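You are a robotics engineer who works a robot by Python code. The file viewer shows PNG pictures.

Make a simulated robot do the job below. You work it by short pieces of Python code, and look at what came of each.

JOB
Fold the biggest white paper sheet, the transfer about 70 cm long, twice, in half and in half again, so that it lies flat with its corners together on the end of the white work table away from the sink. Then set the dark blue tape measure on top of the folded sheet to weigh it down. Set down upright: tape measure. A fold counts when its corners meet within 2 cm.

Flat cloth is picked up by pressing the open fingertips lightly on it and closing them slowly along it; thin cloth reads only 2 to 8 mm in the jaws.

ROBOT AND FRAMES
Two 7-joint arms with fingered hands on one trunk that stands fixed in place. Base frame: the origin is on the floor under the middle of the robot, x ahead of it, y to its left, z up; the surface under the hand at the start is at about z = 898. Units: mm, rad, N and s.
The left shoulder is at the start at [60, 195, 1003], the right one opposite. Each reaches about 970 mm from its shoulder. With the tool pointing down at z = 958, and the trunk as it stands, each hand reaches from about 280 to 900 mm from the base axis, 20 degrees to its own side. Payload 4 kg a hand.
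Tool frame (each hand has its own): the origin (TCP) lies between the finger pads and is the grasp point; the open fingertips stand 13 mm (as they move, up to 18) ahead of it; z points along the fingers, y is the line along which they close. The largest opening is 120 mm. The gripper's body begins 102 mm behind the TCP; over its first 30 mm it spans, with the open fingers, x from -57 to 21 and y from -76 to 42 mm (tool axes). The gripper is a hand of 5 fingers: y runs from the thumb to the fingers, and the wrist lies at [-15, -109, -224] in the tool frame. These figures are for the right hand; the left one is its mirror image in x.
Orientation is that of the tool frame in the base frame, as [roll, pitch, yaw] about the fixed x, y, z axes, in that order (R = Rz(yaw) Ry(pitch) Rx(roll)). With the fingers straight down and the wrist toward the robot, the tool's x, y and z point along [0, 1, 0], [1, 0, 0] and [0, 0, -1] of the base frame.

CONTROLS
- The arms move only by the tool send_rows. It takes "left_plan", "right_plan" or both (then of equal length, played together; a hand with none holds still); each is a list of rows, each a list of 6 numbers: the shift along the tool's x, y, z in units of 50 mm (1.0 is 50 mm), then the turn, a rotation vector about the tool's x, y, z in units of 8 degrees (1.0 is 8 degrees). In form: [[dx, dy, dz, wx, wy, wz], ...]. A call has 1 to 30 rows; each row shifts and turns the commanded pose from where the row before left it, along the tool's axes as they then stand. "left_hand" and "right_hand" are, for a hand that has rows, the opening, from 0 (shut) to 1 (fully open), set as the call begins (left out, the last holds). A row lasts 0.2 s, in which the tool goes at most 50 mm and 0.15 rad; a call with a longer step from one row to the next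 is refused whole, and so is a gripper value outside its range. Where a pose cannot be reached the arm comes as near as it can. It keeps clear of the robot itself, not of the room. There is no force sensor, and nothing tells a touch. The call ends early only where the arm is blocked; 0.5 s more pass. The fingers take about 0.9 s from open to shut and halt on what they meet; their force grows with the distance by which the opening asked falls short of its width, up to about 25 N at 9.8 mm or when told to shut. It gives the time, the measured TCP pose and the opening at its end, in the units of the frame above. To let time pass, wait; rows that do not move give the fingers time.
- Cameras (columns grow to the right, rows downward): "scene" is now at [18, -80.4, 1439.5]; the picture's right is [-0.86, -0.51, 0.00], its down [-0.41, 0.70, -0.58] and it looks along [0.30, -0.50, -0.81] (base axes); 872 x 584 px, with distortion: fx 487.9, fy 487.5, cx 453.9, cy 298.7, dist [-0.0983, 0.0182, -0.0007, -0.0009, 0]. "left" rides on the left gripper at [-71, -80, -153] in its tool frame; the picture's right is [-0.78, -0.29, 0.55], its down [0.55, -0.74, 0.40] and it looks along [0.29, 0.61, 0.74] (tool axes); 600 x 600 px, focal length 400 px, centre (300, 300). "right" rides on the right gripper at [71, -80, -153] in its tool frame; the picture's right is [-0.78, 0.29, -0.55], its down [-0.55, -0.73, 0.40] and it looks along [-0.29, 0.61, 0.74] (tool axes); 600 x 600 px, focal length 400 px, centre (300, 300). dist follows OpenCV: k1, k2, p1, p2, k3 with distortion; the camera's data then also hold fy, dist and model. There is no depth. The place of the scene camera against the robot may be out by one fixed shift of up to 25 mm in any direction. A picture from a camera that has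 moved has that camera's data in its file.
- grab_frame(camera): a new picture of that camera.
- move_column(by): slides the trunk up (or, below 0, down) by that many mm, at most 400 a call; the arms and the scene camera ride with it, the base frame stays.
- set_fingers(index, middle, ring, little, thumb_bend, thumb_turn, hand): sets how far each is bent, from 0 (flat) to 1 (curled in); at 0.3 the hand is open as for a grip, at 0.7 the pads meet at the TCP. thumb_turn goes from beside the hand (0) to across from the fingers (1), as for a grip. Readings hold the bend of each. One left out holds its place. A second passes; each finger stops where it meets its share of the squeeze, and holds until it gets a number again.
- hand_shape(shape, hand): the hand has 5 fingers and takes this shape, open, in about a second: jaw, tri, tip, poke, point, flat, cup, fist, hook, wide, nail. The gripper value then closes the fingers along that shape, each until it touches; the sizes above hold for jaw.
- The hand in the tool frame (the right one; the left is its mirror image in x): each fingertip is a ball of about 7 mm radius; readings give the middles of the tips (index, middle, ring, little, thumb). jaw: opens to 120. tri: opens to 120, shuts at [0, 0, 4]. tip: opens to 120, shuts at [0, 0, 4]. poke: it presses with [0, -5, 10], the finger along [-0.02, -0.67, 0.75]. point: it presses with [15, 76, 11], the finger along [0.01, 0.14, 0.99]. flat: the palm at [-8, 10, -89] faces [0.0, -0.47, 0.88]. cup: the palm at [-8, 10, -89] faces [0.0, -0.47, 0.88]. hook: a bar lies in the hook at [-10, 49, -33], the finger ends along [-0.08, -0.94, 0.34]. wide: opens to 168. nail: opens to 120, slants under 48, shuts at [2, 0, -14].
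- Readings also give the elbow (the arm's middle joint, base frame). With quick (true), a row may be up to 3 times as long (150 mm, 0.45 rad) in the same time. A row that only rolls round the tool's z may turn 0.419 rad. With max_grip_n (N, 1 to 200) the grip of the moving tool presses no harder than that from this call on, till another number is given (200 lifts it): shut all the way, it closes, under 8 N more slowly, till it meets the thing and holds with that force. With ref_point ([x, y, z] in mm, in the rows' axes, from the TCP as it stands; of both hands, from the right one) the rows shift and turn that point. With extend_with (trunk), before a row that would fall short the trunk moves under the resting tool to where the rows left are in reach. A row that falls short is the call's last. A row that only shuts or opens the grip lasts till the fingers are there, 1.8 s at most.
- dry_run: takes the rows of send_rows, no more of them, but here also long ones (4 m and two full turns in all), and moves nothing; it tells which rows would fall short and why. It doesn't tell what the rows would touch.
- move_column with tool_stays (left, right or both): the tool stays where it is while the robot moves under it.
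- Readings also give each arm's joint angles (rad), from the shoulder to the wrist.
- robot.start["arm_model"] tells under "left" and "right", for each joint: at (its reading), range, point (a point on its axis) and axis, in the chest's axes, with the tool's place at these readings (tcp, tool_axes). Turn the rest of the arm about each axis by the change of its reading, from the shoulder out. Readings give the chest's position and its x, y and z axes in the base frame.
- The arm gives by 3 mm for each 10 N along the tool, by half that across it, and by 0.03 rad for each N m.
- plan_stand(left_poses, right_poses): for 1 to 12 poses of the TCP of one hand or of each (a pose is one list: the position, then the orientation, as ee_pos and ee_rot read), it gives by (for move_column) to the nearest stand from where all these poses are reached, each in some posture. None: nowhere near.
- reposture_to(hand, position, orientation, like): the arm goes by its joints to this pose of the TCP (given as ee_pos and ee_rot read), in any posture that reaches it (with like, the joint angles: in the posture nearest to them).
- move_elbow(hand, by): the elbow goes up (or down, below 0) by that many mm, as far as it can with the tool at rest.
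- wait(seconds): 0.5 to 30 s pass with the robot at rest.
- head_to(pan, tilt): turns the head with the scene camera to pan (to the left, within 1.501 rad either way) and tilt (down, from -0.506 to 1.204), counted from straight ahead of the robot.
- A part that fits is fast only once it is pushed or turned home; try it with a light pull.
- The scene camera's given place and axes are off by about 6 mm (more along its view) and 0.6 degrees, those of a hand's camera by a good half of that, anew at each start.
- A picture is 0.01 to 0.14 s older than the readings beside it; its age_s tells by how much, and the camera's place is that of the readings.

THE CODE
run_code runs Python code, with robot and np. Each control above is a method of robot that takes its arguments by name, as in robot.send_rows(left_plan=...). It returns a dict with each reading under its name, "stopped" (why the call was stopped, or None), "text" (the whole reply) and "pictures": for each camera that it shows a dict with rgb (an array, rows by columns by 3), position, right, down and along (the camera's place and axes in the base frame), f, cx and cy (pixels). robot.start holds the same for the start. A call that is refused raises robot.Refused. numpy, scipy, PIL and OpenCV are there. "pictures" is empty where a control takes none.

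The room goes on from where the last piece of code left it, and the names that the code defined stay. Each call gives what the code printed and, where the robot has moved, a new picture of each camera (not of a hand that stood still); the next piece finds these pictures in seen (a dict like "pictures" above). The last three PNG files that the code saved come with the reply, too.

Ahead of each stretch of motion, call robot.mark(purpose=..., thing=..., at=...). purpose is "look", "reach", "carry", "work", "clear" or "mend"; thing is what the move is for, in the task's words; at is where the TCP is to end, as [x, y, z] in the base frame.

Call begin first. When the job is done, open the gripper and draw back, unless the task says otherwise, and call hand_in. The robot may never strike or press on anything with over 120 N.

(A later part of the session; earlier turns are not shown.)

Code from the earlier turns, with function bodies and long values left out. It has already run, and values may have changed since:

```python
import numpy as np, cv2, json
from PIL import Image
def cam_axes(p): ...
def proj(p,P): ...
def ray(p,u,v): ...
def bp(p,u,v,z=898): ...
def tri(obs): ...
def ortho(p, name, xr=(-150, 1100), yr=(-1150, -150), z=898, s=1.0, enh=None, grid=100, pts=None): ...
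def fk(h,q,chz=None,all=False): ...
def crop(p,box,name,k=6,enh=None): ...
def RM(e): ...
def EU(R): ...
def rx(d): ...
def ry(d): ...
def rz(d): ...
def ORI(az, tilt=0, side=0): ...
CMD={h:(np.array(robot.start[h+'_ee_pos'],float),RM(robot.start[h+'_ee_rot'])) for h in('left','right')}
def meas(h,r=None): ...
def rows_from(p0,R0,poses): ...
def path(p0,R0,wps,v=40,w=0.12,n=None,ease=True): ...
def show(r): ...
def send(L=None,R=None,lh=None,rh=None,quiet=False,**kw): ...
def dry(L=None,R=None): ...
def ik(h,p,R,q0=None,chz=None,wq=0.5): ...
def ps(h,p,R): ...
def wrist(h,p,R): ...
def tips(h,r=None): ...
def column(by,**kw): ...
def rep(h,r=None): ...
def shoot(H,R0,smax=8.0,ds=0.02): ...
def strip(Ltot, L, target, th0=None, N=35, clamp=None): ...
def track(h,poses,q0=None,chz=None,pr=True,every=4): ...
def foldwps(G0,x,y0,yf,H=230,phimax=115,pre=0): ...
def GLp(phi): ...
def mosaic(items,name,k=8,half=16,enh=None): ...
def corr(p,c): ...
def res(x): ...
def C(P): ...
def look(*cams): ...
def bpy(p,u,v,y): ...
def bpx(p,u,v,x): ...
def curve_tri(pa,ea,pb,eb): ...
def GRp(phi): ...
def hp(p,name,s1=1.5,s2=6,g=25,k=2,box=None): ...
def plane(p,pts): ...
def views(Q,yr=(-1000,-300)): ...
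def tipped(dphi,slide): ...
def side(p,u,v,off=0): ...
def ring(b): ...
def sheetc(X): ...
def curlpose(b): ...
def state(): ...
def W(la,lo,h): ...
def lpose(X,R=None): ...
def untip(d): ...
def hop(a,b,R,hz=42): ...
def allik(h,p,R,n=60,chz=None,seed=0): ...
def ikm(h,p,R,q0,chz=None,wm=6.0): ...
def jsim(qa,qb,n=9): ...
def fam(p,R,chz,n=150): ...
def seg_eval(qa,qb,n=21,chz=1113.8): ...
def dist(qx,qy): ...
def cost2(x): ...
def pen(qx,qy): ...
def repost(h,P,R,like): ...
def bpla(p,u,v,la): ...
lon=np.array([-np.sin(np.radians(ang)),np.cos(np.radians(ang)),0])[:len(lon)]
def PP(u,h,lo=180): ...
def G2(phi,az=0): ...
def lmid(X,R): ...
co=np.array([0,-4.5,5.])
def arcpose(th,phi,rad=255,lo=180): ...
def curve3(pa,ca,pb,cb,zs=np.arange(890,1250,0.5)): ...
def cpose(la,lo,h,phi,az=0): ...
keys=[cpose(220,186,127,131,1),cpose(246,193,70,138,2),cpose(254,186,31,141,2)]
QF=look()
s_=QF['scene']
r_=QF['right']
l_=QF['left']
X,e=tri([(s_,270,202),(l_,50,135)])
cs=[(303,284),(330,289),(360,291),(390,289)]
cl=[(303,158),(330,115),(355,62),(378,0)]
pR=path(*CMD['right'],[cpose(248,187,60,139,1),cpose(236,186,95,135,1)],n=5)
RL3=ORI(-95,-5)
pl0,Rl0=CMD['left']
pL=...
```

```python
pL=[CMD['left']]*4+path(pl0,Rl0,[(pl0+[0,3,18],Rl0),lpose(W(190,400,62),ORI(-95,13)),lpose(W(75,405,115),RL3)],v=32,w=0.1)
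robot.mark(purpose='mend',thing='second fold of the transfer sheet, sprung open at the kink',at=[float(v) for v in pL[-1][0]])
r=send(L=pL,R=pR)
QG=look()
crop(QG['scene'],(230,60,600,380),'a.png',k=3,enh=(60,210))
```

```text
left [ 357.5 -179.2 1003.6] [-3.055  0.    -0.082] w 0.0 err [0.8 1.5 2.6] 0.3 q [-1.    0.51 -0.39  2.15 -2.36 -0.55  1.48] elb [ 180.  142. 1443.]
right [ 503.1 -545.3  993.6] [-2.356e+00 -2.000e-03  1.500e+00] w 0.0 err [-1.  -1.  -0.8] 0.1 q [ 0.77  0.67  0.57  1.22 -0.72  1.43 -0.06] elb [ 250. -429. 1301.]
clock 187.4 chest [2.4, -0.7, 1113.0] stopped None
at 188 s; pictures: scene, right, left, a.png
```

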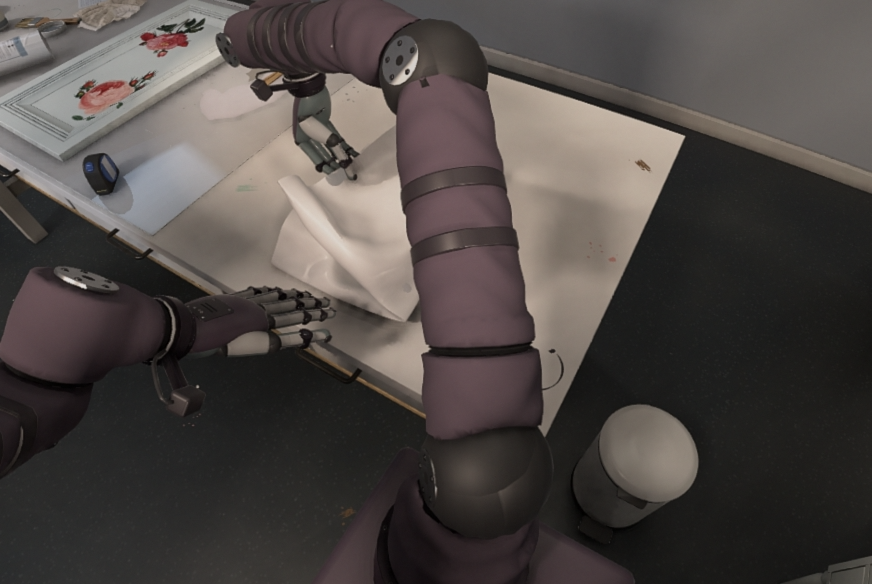

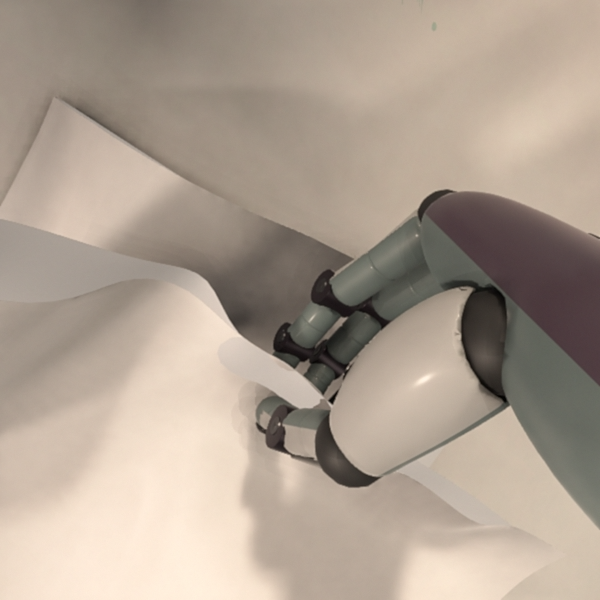

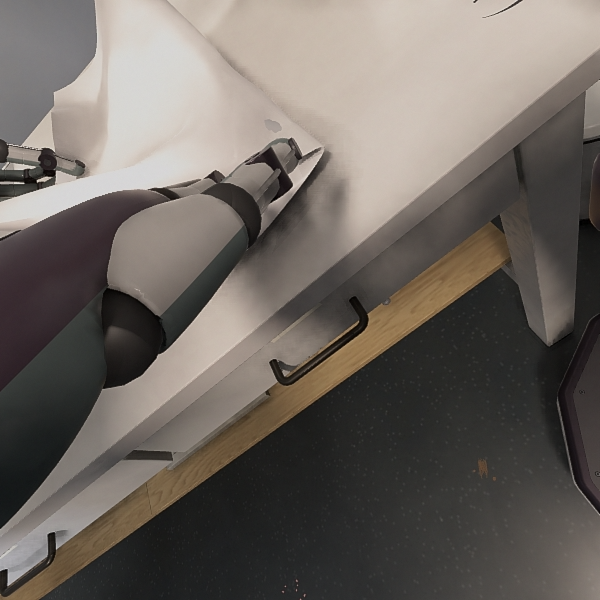

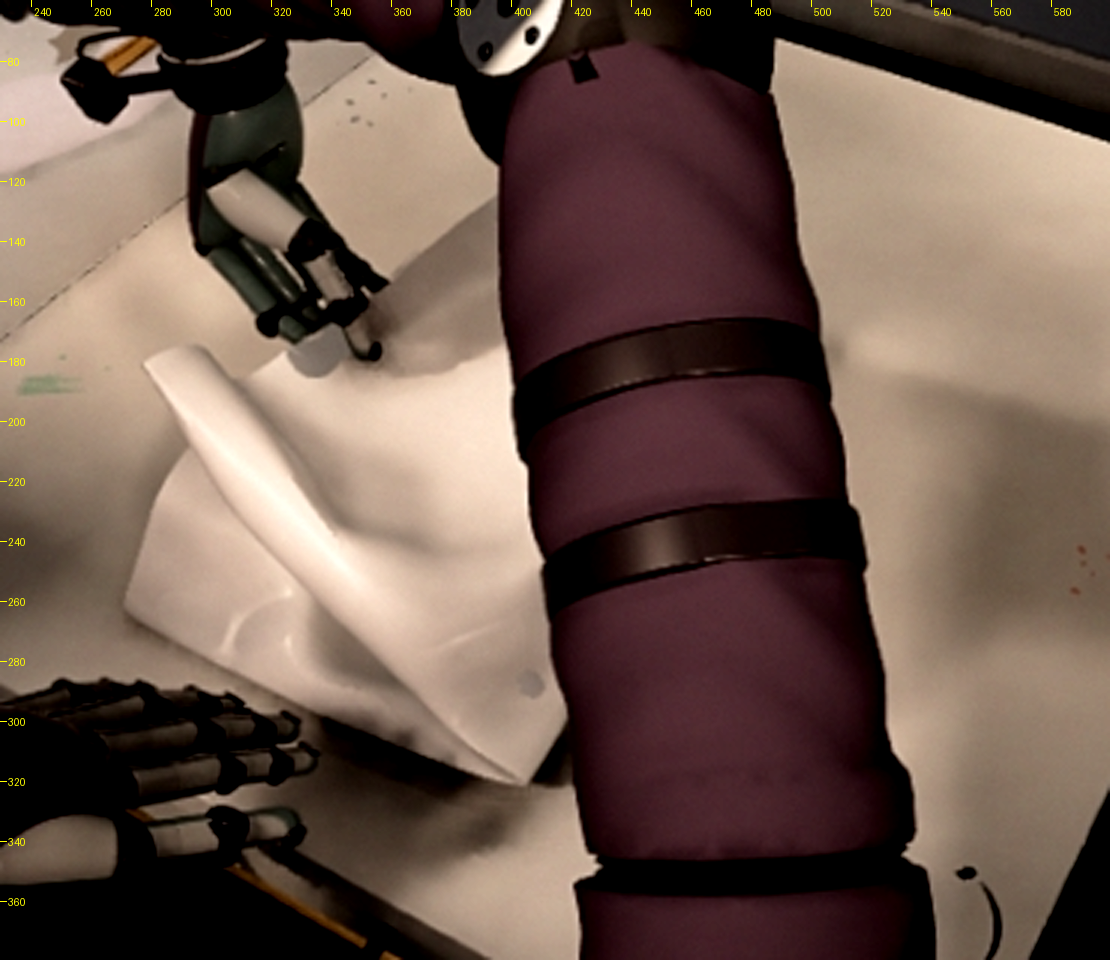

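```python
s_=QG['scene']; r_=QG['right']; l_=QG['left']
X,e=tri([(s_,405,321),(l_,323,148)]); print('kink',sheetc(X),e)
X,e=tri([(s_,271,262),(r_,55,97)]); print('A',sheetc(X),e)
X,e=tri([(l_,54,93),(r_,563,556)]); print('C?',sheetc(X),e)
X,e=tri([(s_,406,287),(l_,272,126)]); print('spot',sheetc(X),e)
for uv in [(290,118),(240,73),(170,0)]:
    print('fold',uv,[sheetc(bp(l_,*uv,z=z)).tolist() for z in (899,919,939)])
for uv in [(150,160),(250,212),(345,255)]:
    print('AD',uv,[sheetc(bp(r_,*uv,z=z)).tolist() for z in (899,919,939)])
print('B',[sheetc(bp(s_,277,181,z=z)).tolist() for z in (1000,1020,1040)])
crop(l_,(0,0,360,260),'a.png',k=4,enh=(100,250))
crop(r_,(340,400,600,600),'b.png',k=5,enh=(130,230))
```

```text
kink [  7.4 329.9  32.8] [array([0.2, 0.5]), array([-0.8, -0. ])]
A [281.  356.6   8.2] [array([0.1, 0. ]), array([-0.3, -0.6])]
C? [251.    3.4 110.4] [array([-0.2, -0.3]), array([-0.4, -0.9])]
spot [ 32.6 292.2  55.6] [array([0.4, 0.9]), array([-1.7,  0. ])]
fold (290, 118) [[20.3, 221.6, 0.0], [18.4, 250.5, 20.0], [16.4, 279.4, 40.0]]
fold (240, 73) [[44.1, 81.1, 0.0], [40.3, 120.7, 20.0], [36.6, 160.2, 40.0]]
fold (170, 0) [[91.4, -275.7, 0.0], [84.1, -209.3, 20.0], [76.7, -142.8, 40.0]]
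AD (150, 160) [[284.3, 303.1, 0.0], [284.9, 299.5, 20.0], [285.5, 295.9, 40.0]]
AD (250, 212) [[296.2, 239.3, 0.0], [295.8, 240.6, 20.0], [295.5, 241.9, 40.0]]
AD (345, 255) [[312.5, 171.9, 0.0], [310.9, 178.4, 20.0], [309.3, 184.9, 40.0]]
B [[326.5, 266.7, 101.0], [304.2, 279.5, 121.0], [282.0, 292.4, 141.0]]
at 188 s; pictures: a.png, b.png
```

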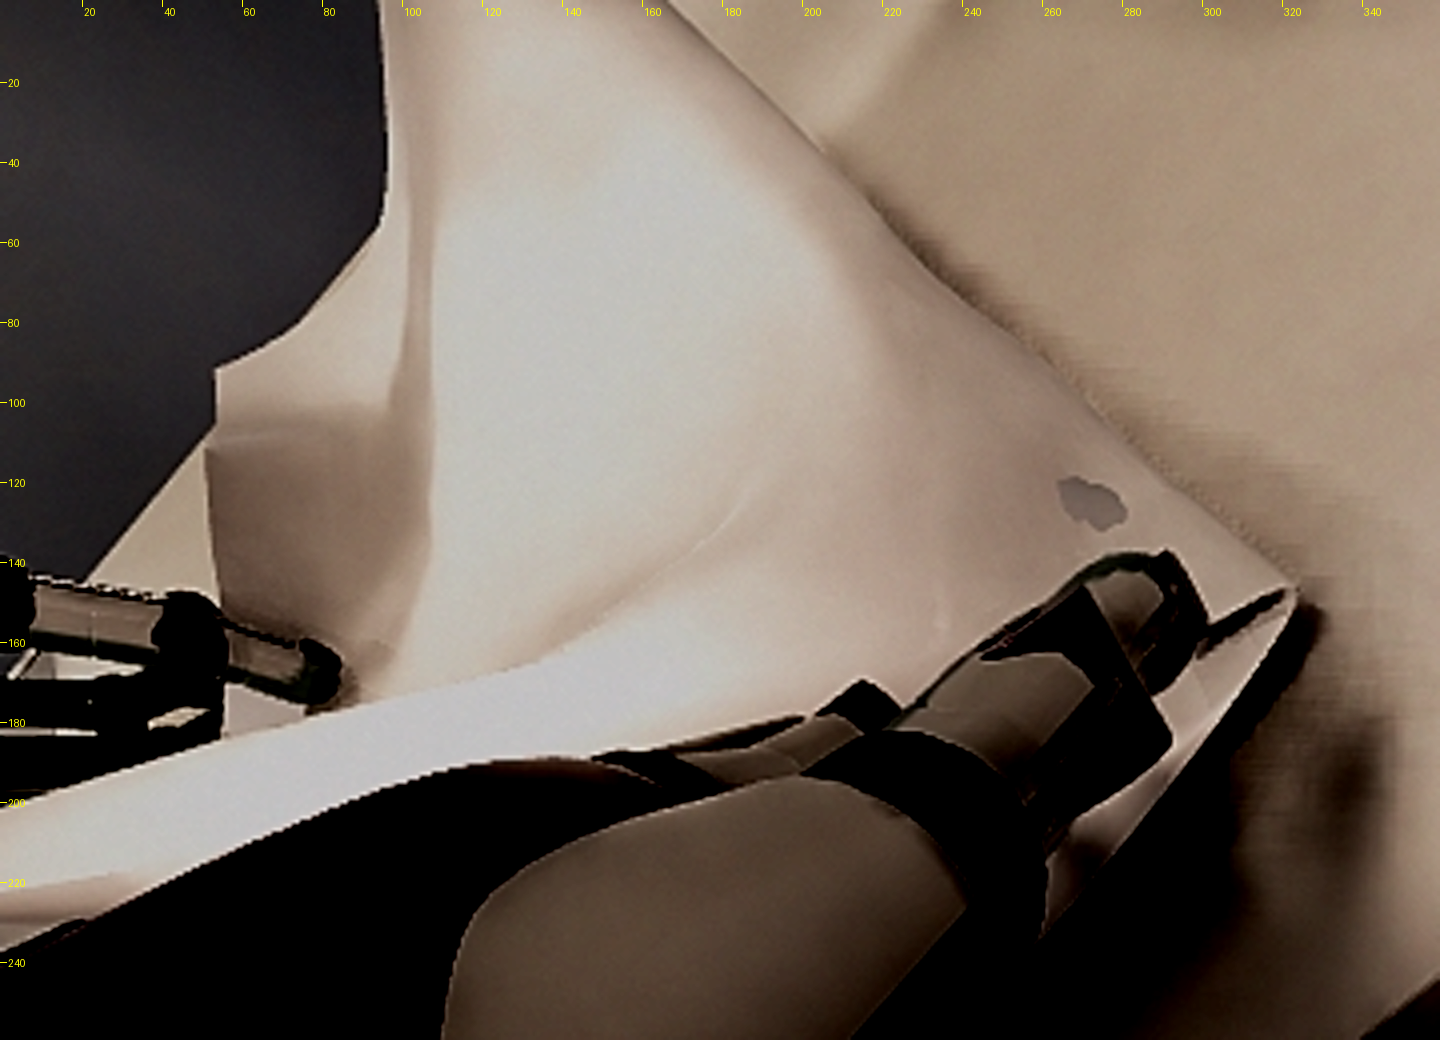

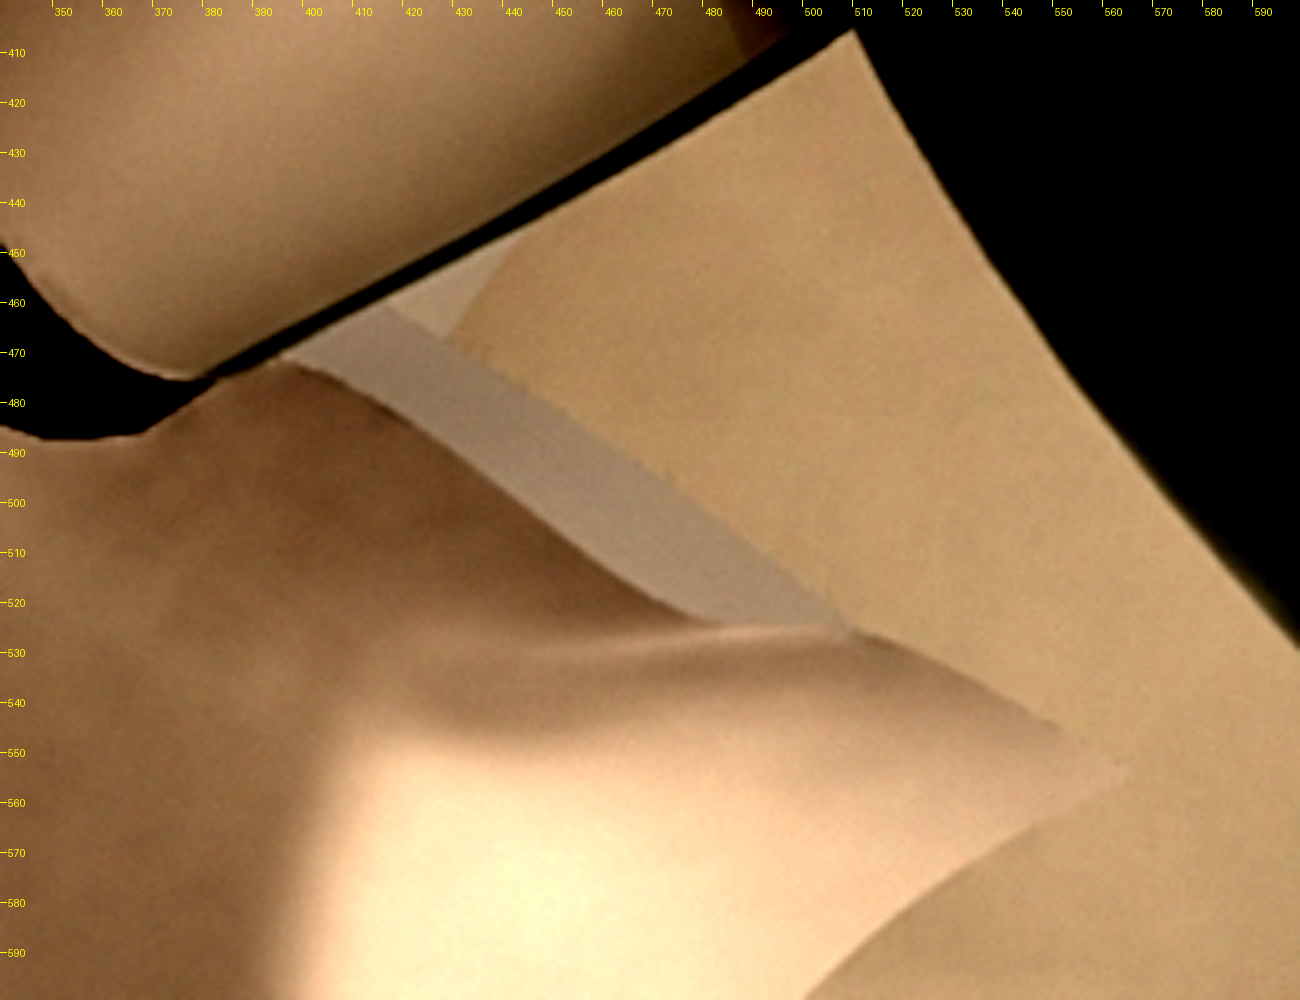

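```python
K2=np.array([4.,332.]); psi=5.6
def W2(a,b,h):
    c,s=np.cos(np.radians(psi)),np.sin(np.radians(psi))
    return W(K2[0]+a*c+b*s,K2[1]+a*s-b*c,h)
def st2(X):
    la,lo,h=sheetc(X); c,s=np.cos(np.radians(psi)),np.sin(np.radians(psi)); d=np.array([la,lo])-K2
    return np.array([d[0]*c+d[1]*s,d[0]*s-d[1]*c,h]).round(1)
RLf=ORI(-95+psi,20,3)
Lp=lpose(W2(38,36,3.5),RLf)
pL1=path(*CMD['left'],[lpose(W2(48,0,100),ORI(-92,10,2)),lpose(W2(41,36,72),RLf)],v=28,w=0.1)
pL2=path(*pL1[-1],[Lp],n=7)
pL=pL1+pL2
pR=[CMD['right']]*(len(pL1)+2)+path(*CMD['right'],[cpose(252,187,80,137,3)],n=5)
print(len(pL),dry(L=pL,R=pR))
robot.mark(purpose='work',thing='crease of the second fold of the transfer sheet',at=[float(v) for v in Lp[0]])
r=send(L=pL,R=pR); rep('left'); print([st2(t).tolist() for t in tips('left')])
QH=look()
crop(QH['scene'],(230,60,600,380),'a.png',k=3,enh=(60,210))
```

```text
14 every row is in reach
left fingertips at the last pose, as now bent (base frame): [[294.0, -401.0, 901.0], [316.0, -413.0, 899.0], [339.0, -401.0, 902.0], [362.0, -372.0, 909.0], [257.0, -354.0, 910.0]]
right fingertips at the last pose, as now bent (base frame): [[517.0, -537.0, 974.0], [517.0, -556.0, 975.0], [519.0, -571.0, 978.0], [531.0, -587.0, 988.0], [508.0, -544.0, 986.0]]
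left [ 307.2 -300.7  838.8] [ 2.774 -0.051  0.033] w 0.0 err [ 0.7 -0.9  4. ] 1.1 q [-1.06  1.02 -0.09  2.23 -0.49 -0.8  -0.07] elb [ 219.  -17. 1351.]
right [ 518.1 -545.7  978.4] [-2.32   0.     1.539] w 0.0 err [-2.  -1.2 -0.7] 0.2 q [ 0.72  0.76  0.56  1.12 -0.75  1.48 -0.09] elb [ 272. -428. 1277.]
clock 191.2 chest [0.9, -1.7, 1112.7] stopped None
left [ 307.2 -300.7  838.8] err [ 0.7 -0.9  4. ] w 0.0 tipz [903.5 909.3 906.  912.6 912.9] tool [[-12.4, 116.1, -25.4], [10.6, 131.7, -24.3], [-47.7, 75.4, -53.1]]
[[15.5, 22.3, 4.5], [38.6, 36.7, 10.3], [61.1, 25.6, 7.0], [83.5, -4.5, 13.6], [-21.4, -24.8, 13.9]]
at 192 s; pictures: scene, right, left, a.png
```

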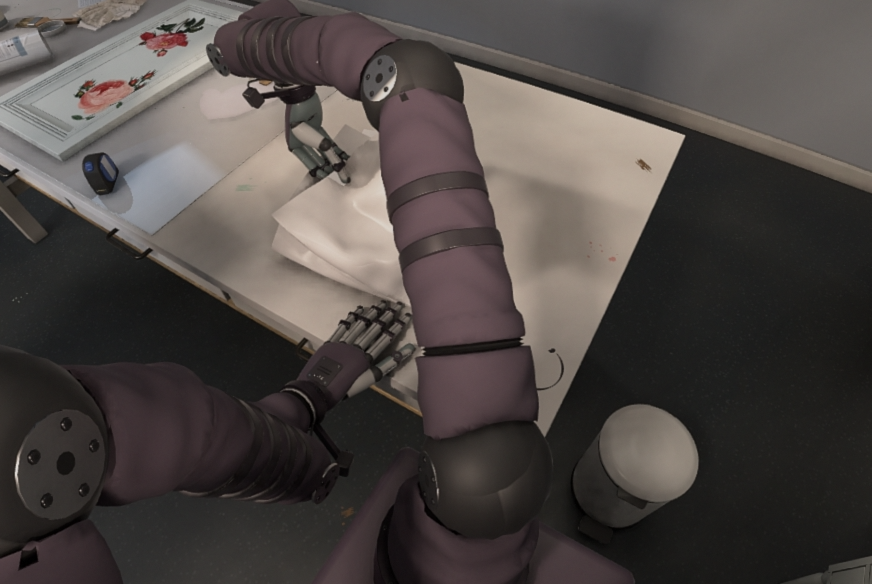

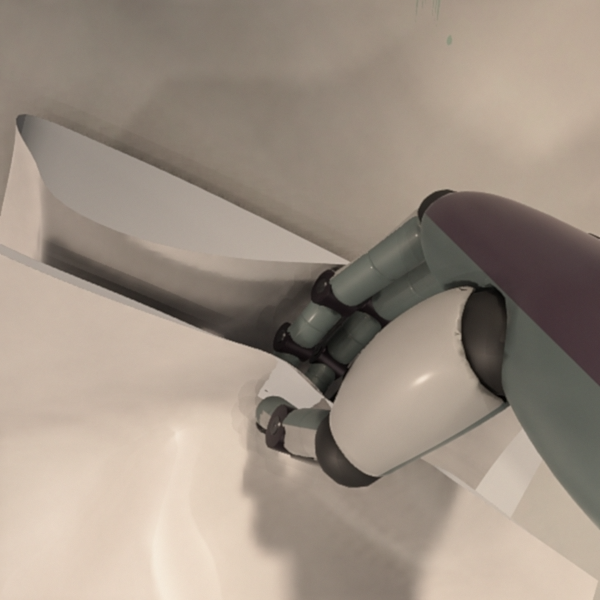

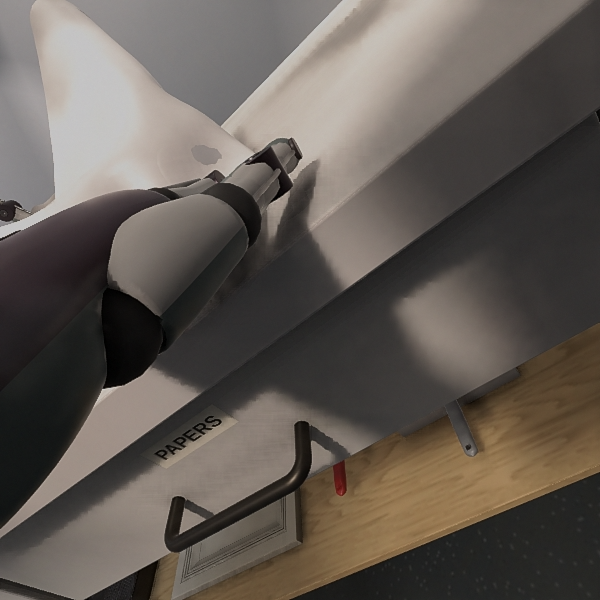

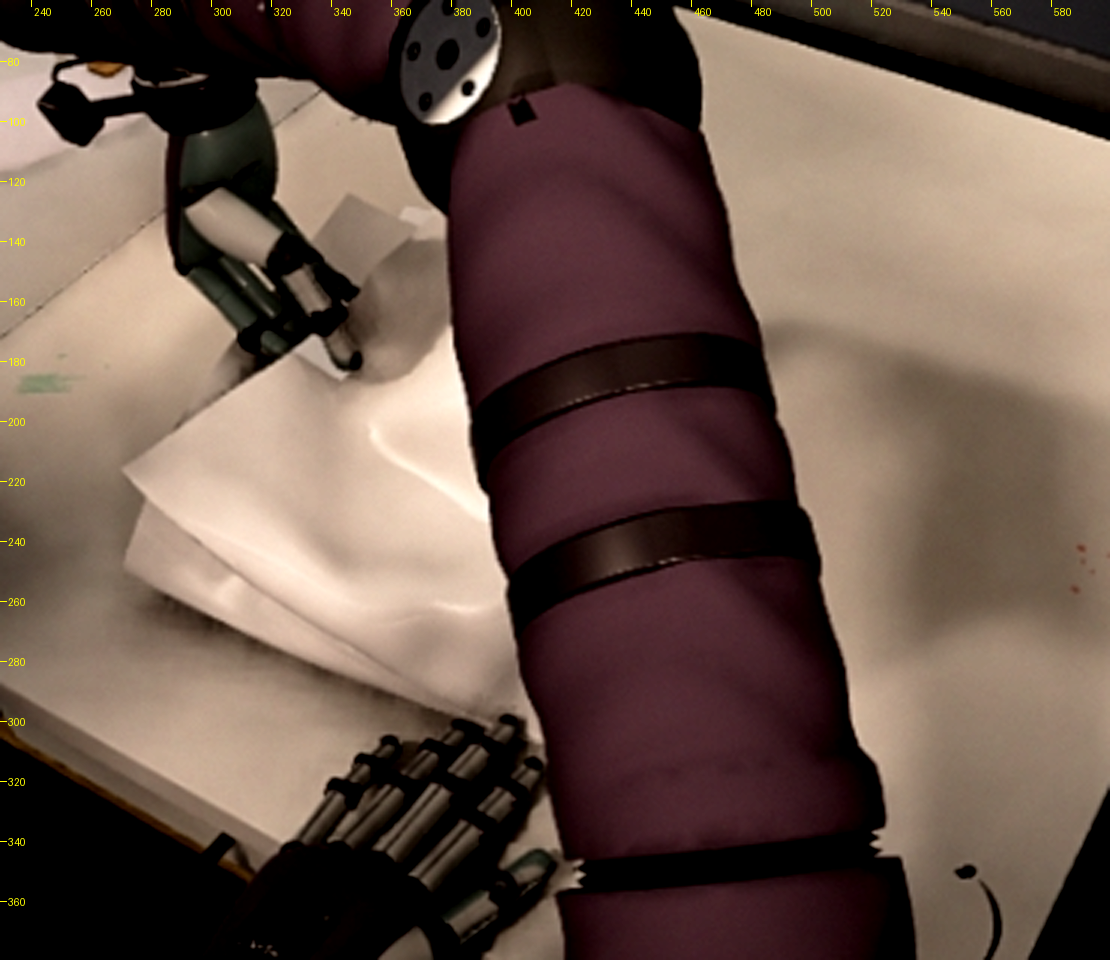

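```python
s_=QH['scene']; r_=QH['right']; l_=QH['left']
X,e=tri([(s_,270.5,248),(r_,19,115)]); print('A',sheetc(X),e)
print('B',[sheetc(bp(s_,269.5,216,z=z)).tolist() for z in (940,960,980)])
print('Dtop',[sheetc(bp(s_,346,124,z=z)).tolist() for z in (899,919,939,959,979)])
print('Dbot',[sheetc(bp(s_,364,128,z=z)).tolist() for z in (899,919,939,959)])
for uv in [(476,490),(524,432),(510,517),(541,460),(598,583),(415,460)]:
    print(uv,[sheetc(bp(r_,*uv,z=z)).tolist() for z in (899,929,959,989)])
for uv in [(100,150),(220,200),(345,262)]:
    print('B1 edge',uv,[sheetc(bp(r_,*uv,z=z)).tolist() for z in (899,919,939)])
for uv in [(320,271),(360,288),(385,297)]:
    print('near',uv,[sheetc(bp(s_,*uv,z=z)).tolist() for z in (899,909,919)])
for uv in [(35,0),(70,0),(120,45),(170,95),(222,128),(250,150),(206,154)]:
    d=ray(l_,*uv); o=np.array(l_['position']); out=[]
    for lo in (0,150,280):
        X=o+d*((W(0,lo,0)-o)@lon)/(d@lon); out.append(sheetc(X).tolist())
    print('L',uv,out)
crop(s_,(255,110,440,370),'a.png',k=5,enh=(70,240))
crop(l_,(0,0,360,260),'b.png',k=4,enh=(60,230))
crop(r_,(0,80,600,600),'c.png',k=2,enh=(90,220))
```

```text
A [277.8 348.2  37.4] [array([0.2, 0. ]), array([-0.3, -0.7])]
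B [[332.9, 299.8, 41.0], [312.6, 310.2, 61.0], [292.3, 320.7, 81.0]]
Dtop [[453.6, -17.5, 0.0], [430.8, 2.2, 20.0], [408.1, 21.9, 40.0], [385.3, 41.6, 60.0], [362.6, 61.3, 80.0]]
Dbot [[410.4, -28.9, 0.0], [389.0, -8.8, 20.0], [367.6, 11.2, 40.0], [346.2, 31.3, 60.0]]
(476, 490) [[252.9, -29.1, 0.0], [260.2, 6.8, 30.0], [267.5, 42.8, 60.0], [274.8, 78.8, 90.0]]
(524, 432) [[312.8, -23.6, 0.0], [312.7, 11.7, 30.0], [312.5, 47.0, 60.0], [312.4, 82.3, 90.0]]
(510, 517) [[251.2, -76.6, 0.0], [258.7, -34.7, 30.0], [266.2, 7.2, 60.0], [273.7, 49.1, 90.0]]
(541, 460) [[304.4, -57.0, 0.0], [305.3, -17.5, 30.0], [306.2, 21.9, 60.0], [307.1, 61.4, 90.0]]
(598, 583) [[249.3, -217.0, 0.0], [257.0, -157.7, 30.0], [264.8, -98.4, 60.0], [272.5, -39.1, 90.0]]
(415, 460) [[244.0, 35.1, 0.0], [252.4, 63.1, 30.0], [260.8, 91.2, 60.0], [269.2, 119.2, 90.0]]
B1 edge (100, 150) [[282.7, 325.6, 0.0], [285.1, 320.2, 20.0], [287.5, 314.8, 40.0]]
B1 edge (220, 200) [[302.6, 261.8, 0.0], [303.4, 261.7, 20.0], [304.1, 261.6, 40.0]]
B1 edge (345, 262) [[322.3, 179.5, 0.0], [321.4, 186.2, 20.0], [320.5, 192.9, 40.0]]
near (320, 271) [[202.7, 318.8, 0.0], [195.3, 323.4, 10.0], [187.8, 328.0, 20.0]]
near (360, 288) [[123.1, 306.5, 0.0], [116.9, 311.3, 10.0], [110.6, 316.1, 20.0]]
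near (385, 297) [[77.7, 296.8, 0.0], [72.2, 301.7, 10.0], [66.7, 306.7, 20.0]]
L (35, 0) [[161.1, -0.0, 237.2], [97.5, 150.0, 184.6], [42.4, 280.0, 138.9]]
L (70, 0) [[132.4, -0.0, 212.3], [76.9, 150.0, 166.7], [28.8, 280.0, 127.1]]
L (120, 45) [[126.8, 0.0, 153.3], [72.8, 150.0, 124.2], [26.1, 280.0, 99.0]]
L (170, 95) [[124.9, 0.0, 83.8], [71.5, 150.0, 74.2], [25.2, 280.0, 65.9]]
L (222, 128) [[105.2, -0.0, 16.7], [57.3, 150.0, 25.9], [15.8, 280.0, 33.9]]
L (250, 150) [[97.6, 0.0, -25.8], [51.9, 150.0, -4.7], [12.2, 280.0, 13.7]]
L (206, 154) [[145.5, -0.0, 8.4], [86.3, 150.0, 20.0], [35.0, 280.0, 30.0]]
at 192 s; pictures: a.png, b.png, c.png
```

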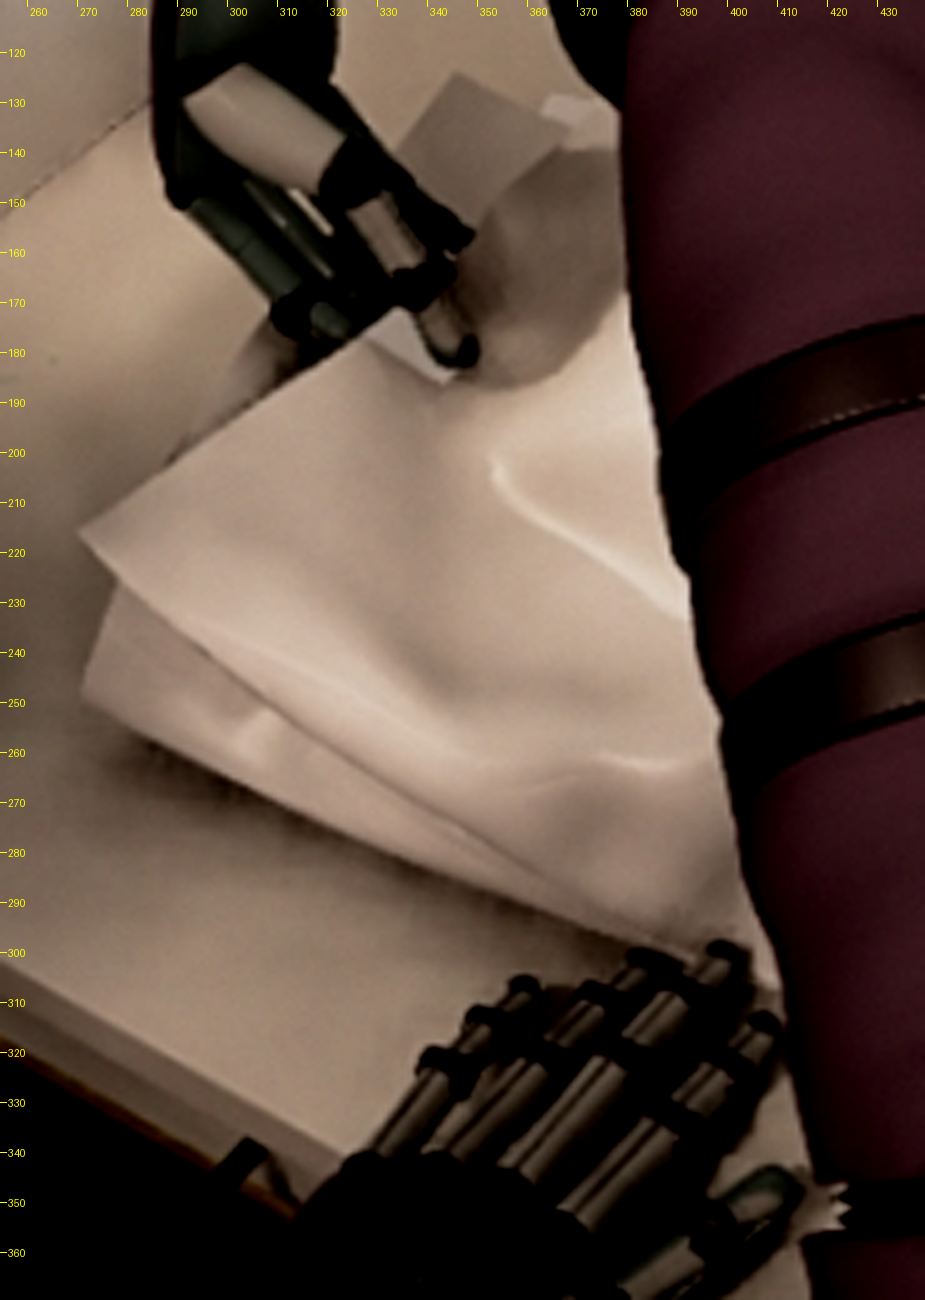

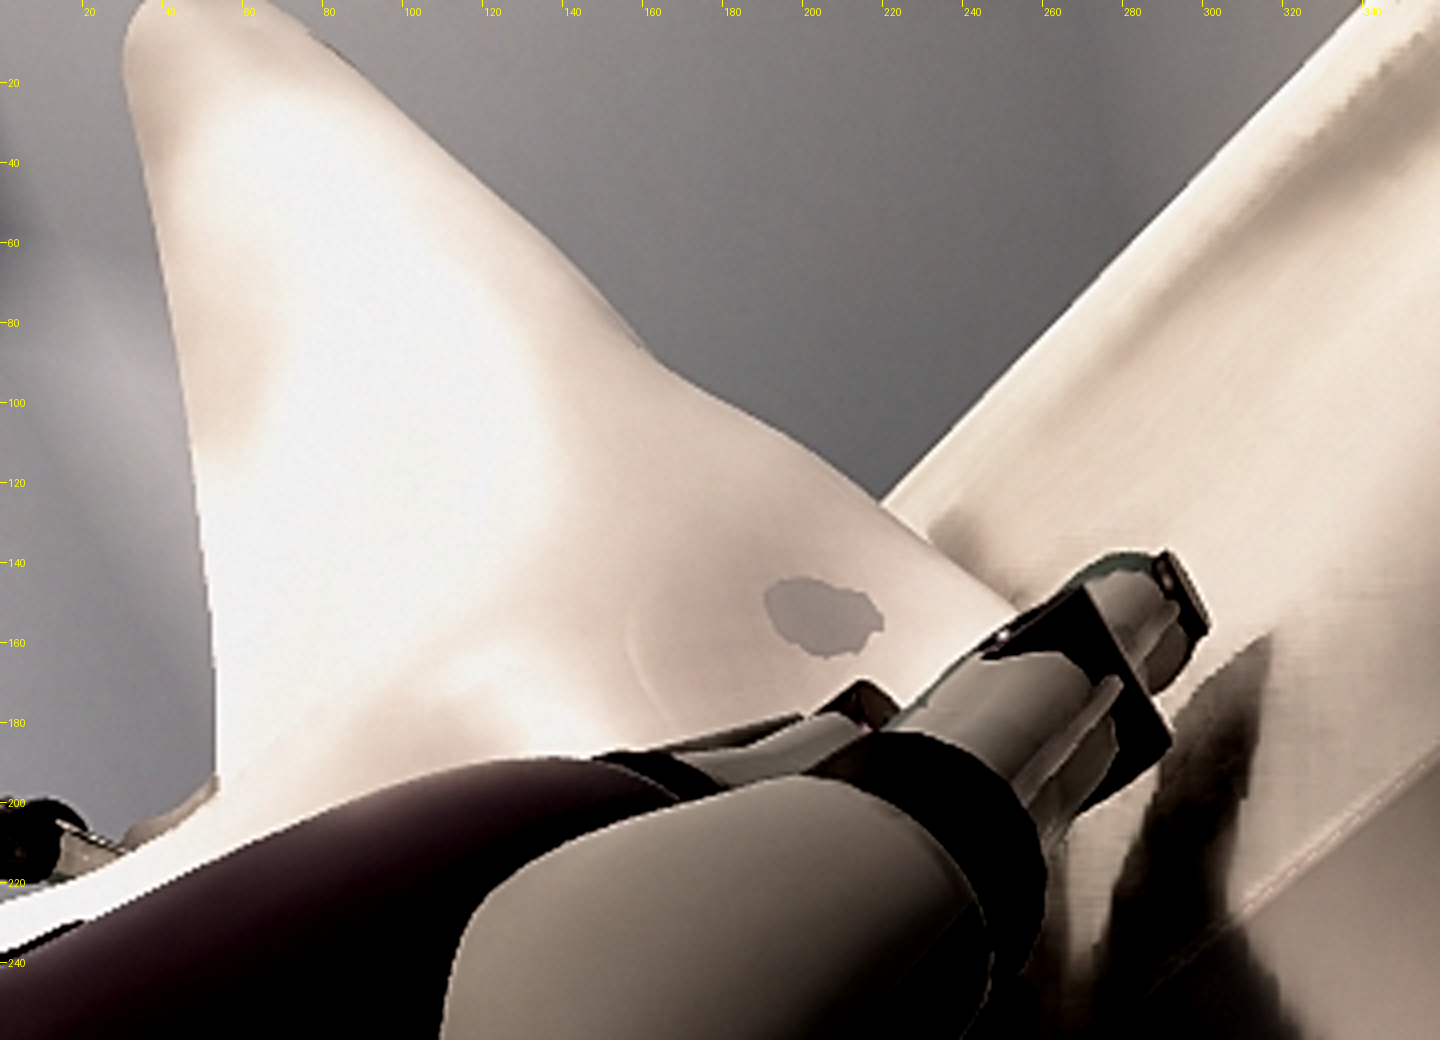

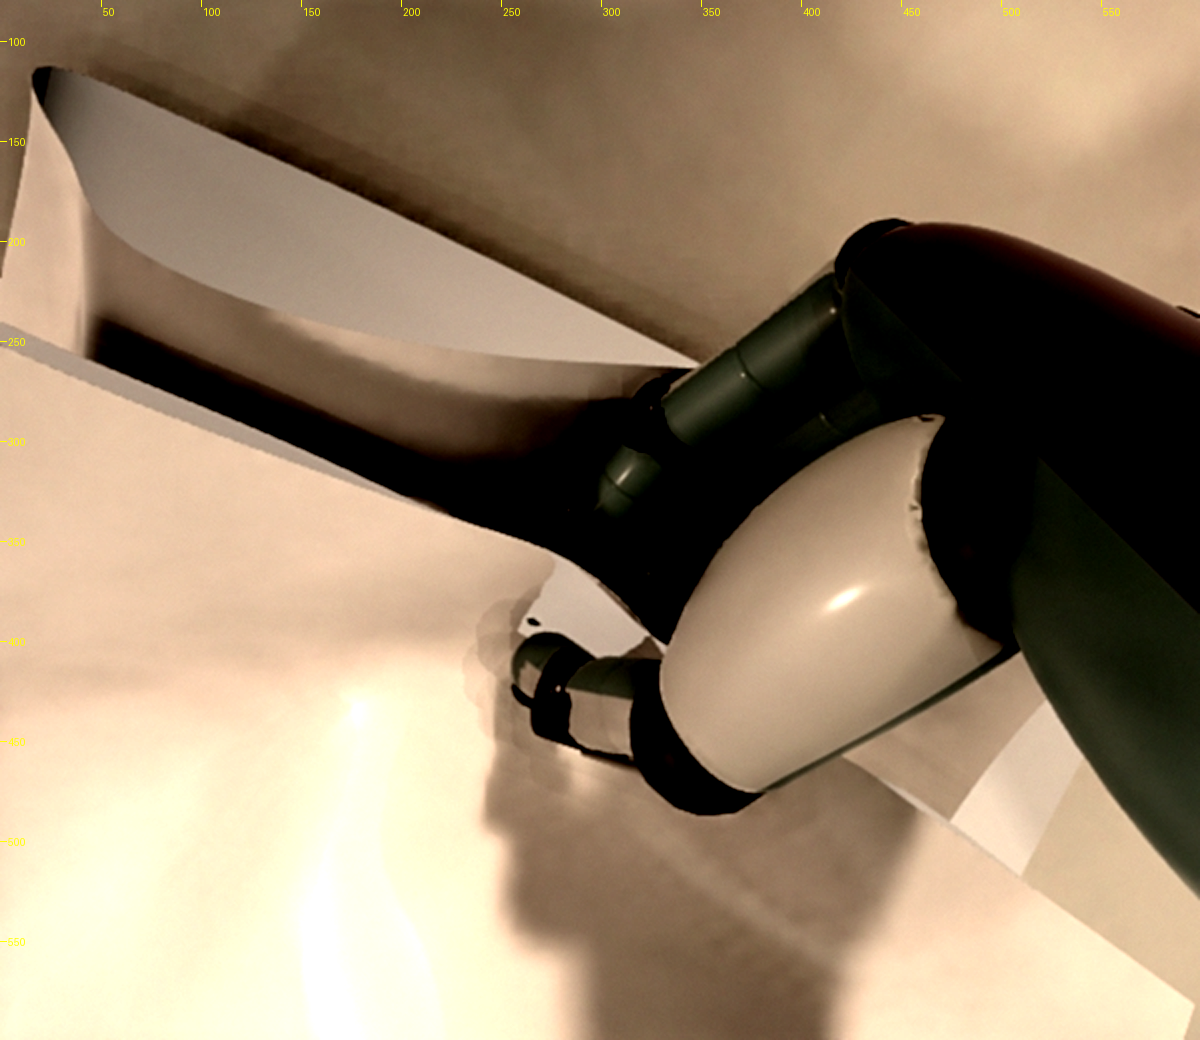

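```python
pR=path(*CMD['right'],[cpose(270,180,62,139,6),cpose(283,174,45,140,9)],n=6)
pl0,Rl0=CMD['left']
RL4=ORI(-88,8,0)
pL=[CMD['left']]*5+path(pl0,Rl0,[(pl0+[0,6,25],Rl0),lpose(W(80,335,85),ORI(-89,14,2)),lpose(W(150,365,125),RL4)],v=32,w=0.1)
print(len(pL),dry(L=pL,R=pR+[pR[-1]]*(len(pL)-len(pR))))
robot.mark(purpose='mend',thing='second fold of the transfer sheet, near edge to be pinned',at=[float(v) for v in pL[-1][0]])
r=send(L=pL,R=pR)
QI=look()
crop(QI['scene'],(230,60,600,380),'a.png',k=3,enh=(60,210))
```

```text
13 every row is in reach
left fingertips at the last pose, as now bent (base frame): [[404.0, -345.0, 1026.0], [427.0, -356.0, 1022.0], [449.0, -346.0, 1026.0], [472.0, -318.0, 1037.0], [367.0, -302.0, 1047.0]]
right fingertips at the last pose, as now bent (base frame): [[546.0, -553.0, 939.0], [548.0, -572.0, 939.0], [552.0, -586.0, 944.0], [566.0, -600.0, 952.0], [538.0, -560.0, 951.0]]
left [ 410.4 -233.5  985.4] [ 3.004e+00 -2.000e-03  3.400e-02] w 0.0 err [-1.7 -0.   3.5] 0.2 q [-0.7   0.62 -0.05  2.12 -1.83 -0.36  1.02] elb [ 240.  144. 1412.]
right [ 550.1 -559.3  944.1] [-2.269e+00 -2.000e-03  1.639e+00] w 0.0 err [0.2 0.2 0.3] 0.1 q [ 0.64  0.97  0.55  0.83 -0.85  1.58 -0.25] elb [ 320. -412. 1218.]
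clock 196.0 chest [1.2, -2.4, 1113.0] stopped None
at 196 s; pictures: scene, right, left, a.png
```

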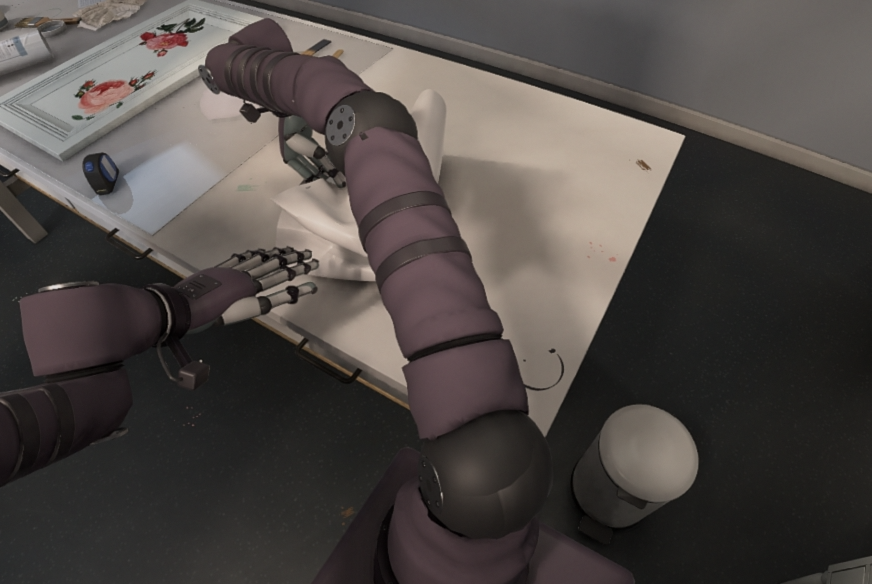

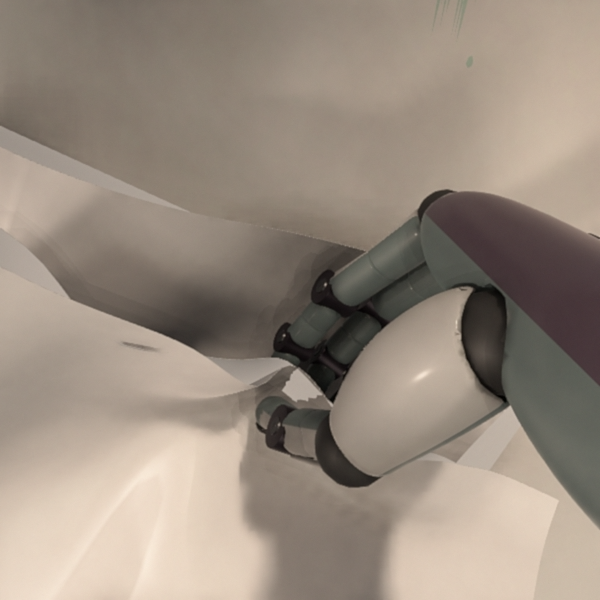

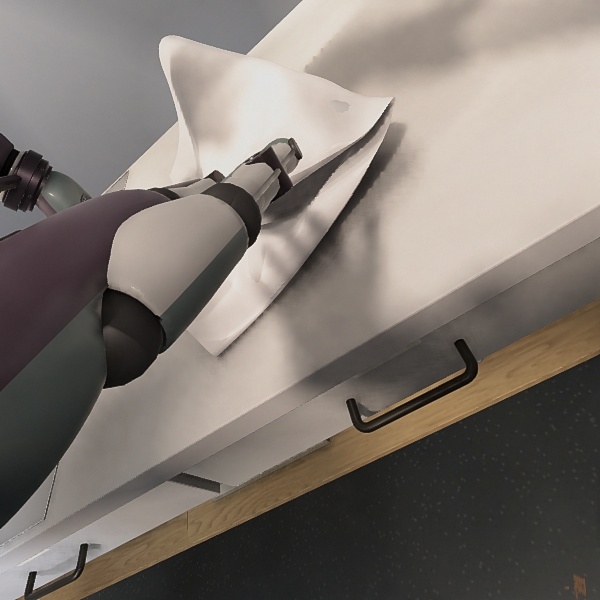

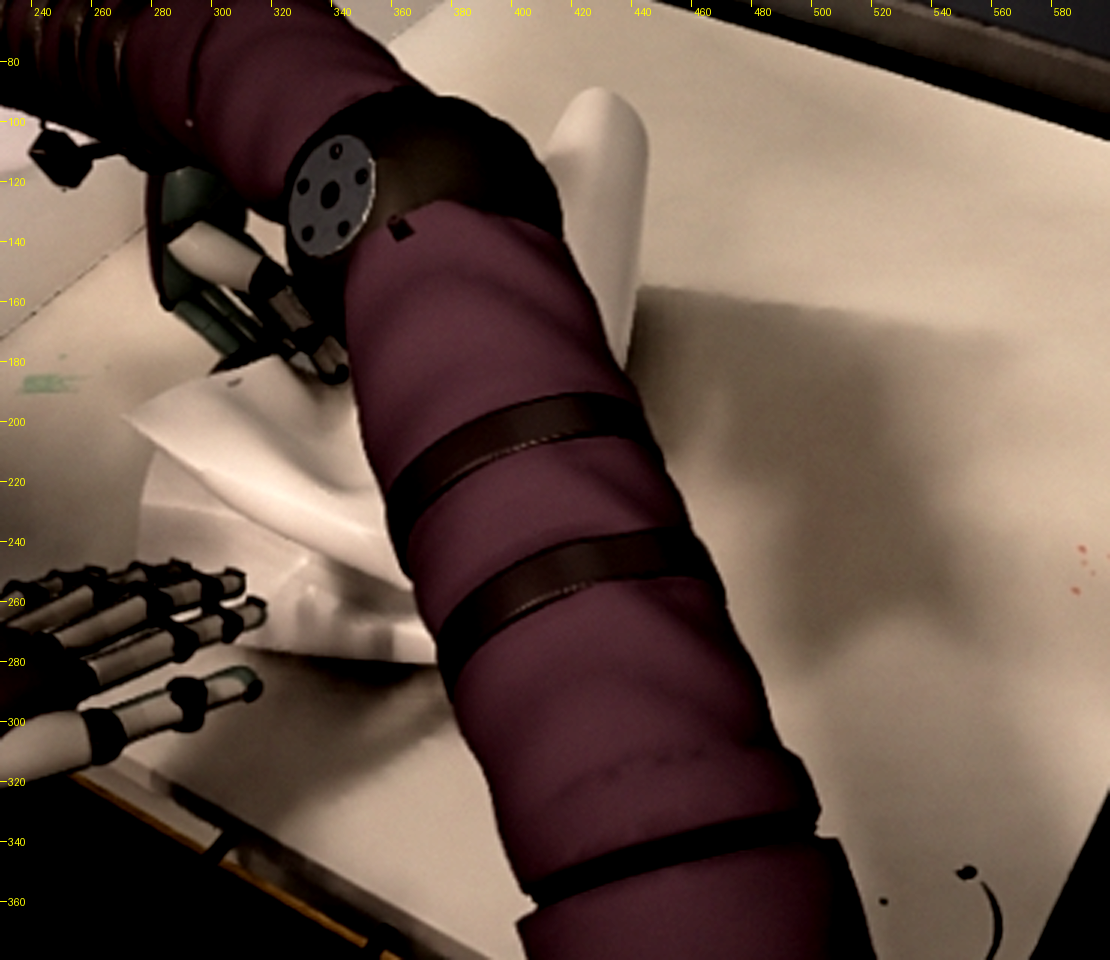

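```python
s_=QI['scene']; r_=QI['right']; l_=QI['left']
X,e=tri([(s_,428,89),(l_,167,36)]); print('far tip',sheetc(X),e)
print('A',[sheetc(bp(l_,216,356,z=z)).tolist() for z in (899,909,919)])
print('kink',[sheetc(bp(l_,393,97,z=z)).tolist() for z in (919,939,959,979)])
print('B',[sheetc(bp(s_,270,198,z=z)).tolist() for z in (960,980,1000,1020)])
cs=[(310,275),(330,278),(350,280),(374,281)]
cl=[(216,356),(262,315),(300,268),(340,212),(372,160),(393,105)]
for o in curve3(s_,cs,l_,cl,np.arange(890,1050,.5)): print(o)
print('C',[sheetc(bp(r_,558,501,z=z)).tolist() for z in (919,939,959,979)])
crop(l_,(100,20,440,380),'a.png',k=3,enh=(100,250))
crop(r_,(0,100,600,600),'c.png',k=2,enh=(90,220))
```

```text
far tip [209.8 -10.  168.4] [array([2. , 1.9]), array([-4. ,  0.1])]
A [[274.7, 353.1, 0.0], [264.4, 363.1, 10.0], [254.1, 373.0, 20.0]]
kink [[21.4, 183.2, 20.0], [23.2, 221.4, 40.0], [25.1, 259.5, 60.0], [26.9, 297.7, 80.0]]
B [[346.7, 279.4, 61.0], [325.3, 291.0, 81.0], [303.9, 302.5, 101.0], [282.5, 314.0, 121.0]]
([209.9, 335.8, 2.0], np.float64(0.1))
([172.4, 324.3, 9.5], np.float64(0.2))
([138.1, 311.4, 16.0], np.float64(0.2))
([99.9, 294.5, 24.0], np.float64(0.1))
C [[342.2, -26.0, 20.0], [342.2, 4.7, 40.0], [342.1, 35.5, 60.0], [342.0, 66.2, 80.0]]
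at 196 s; pictures: a.png, c.png
```

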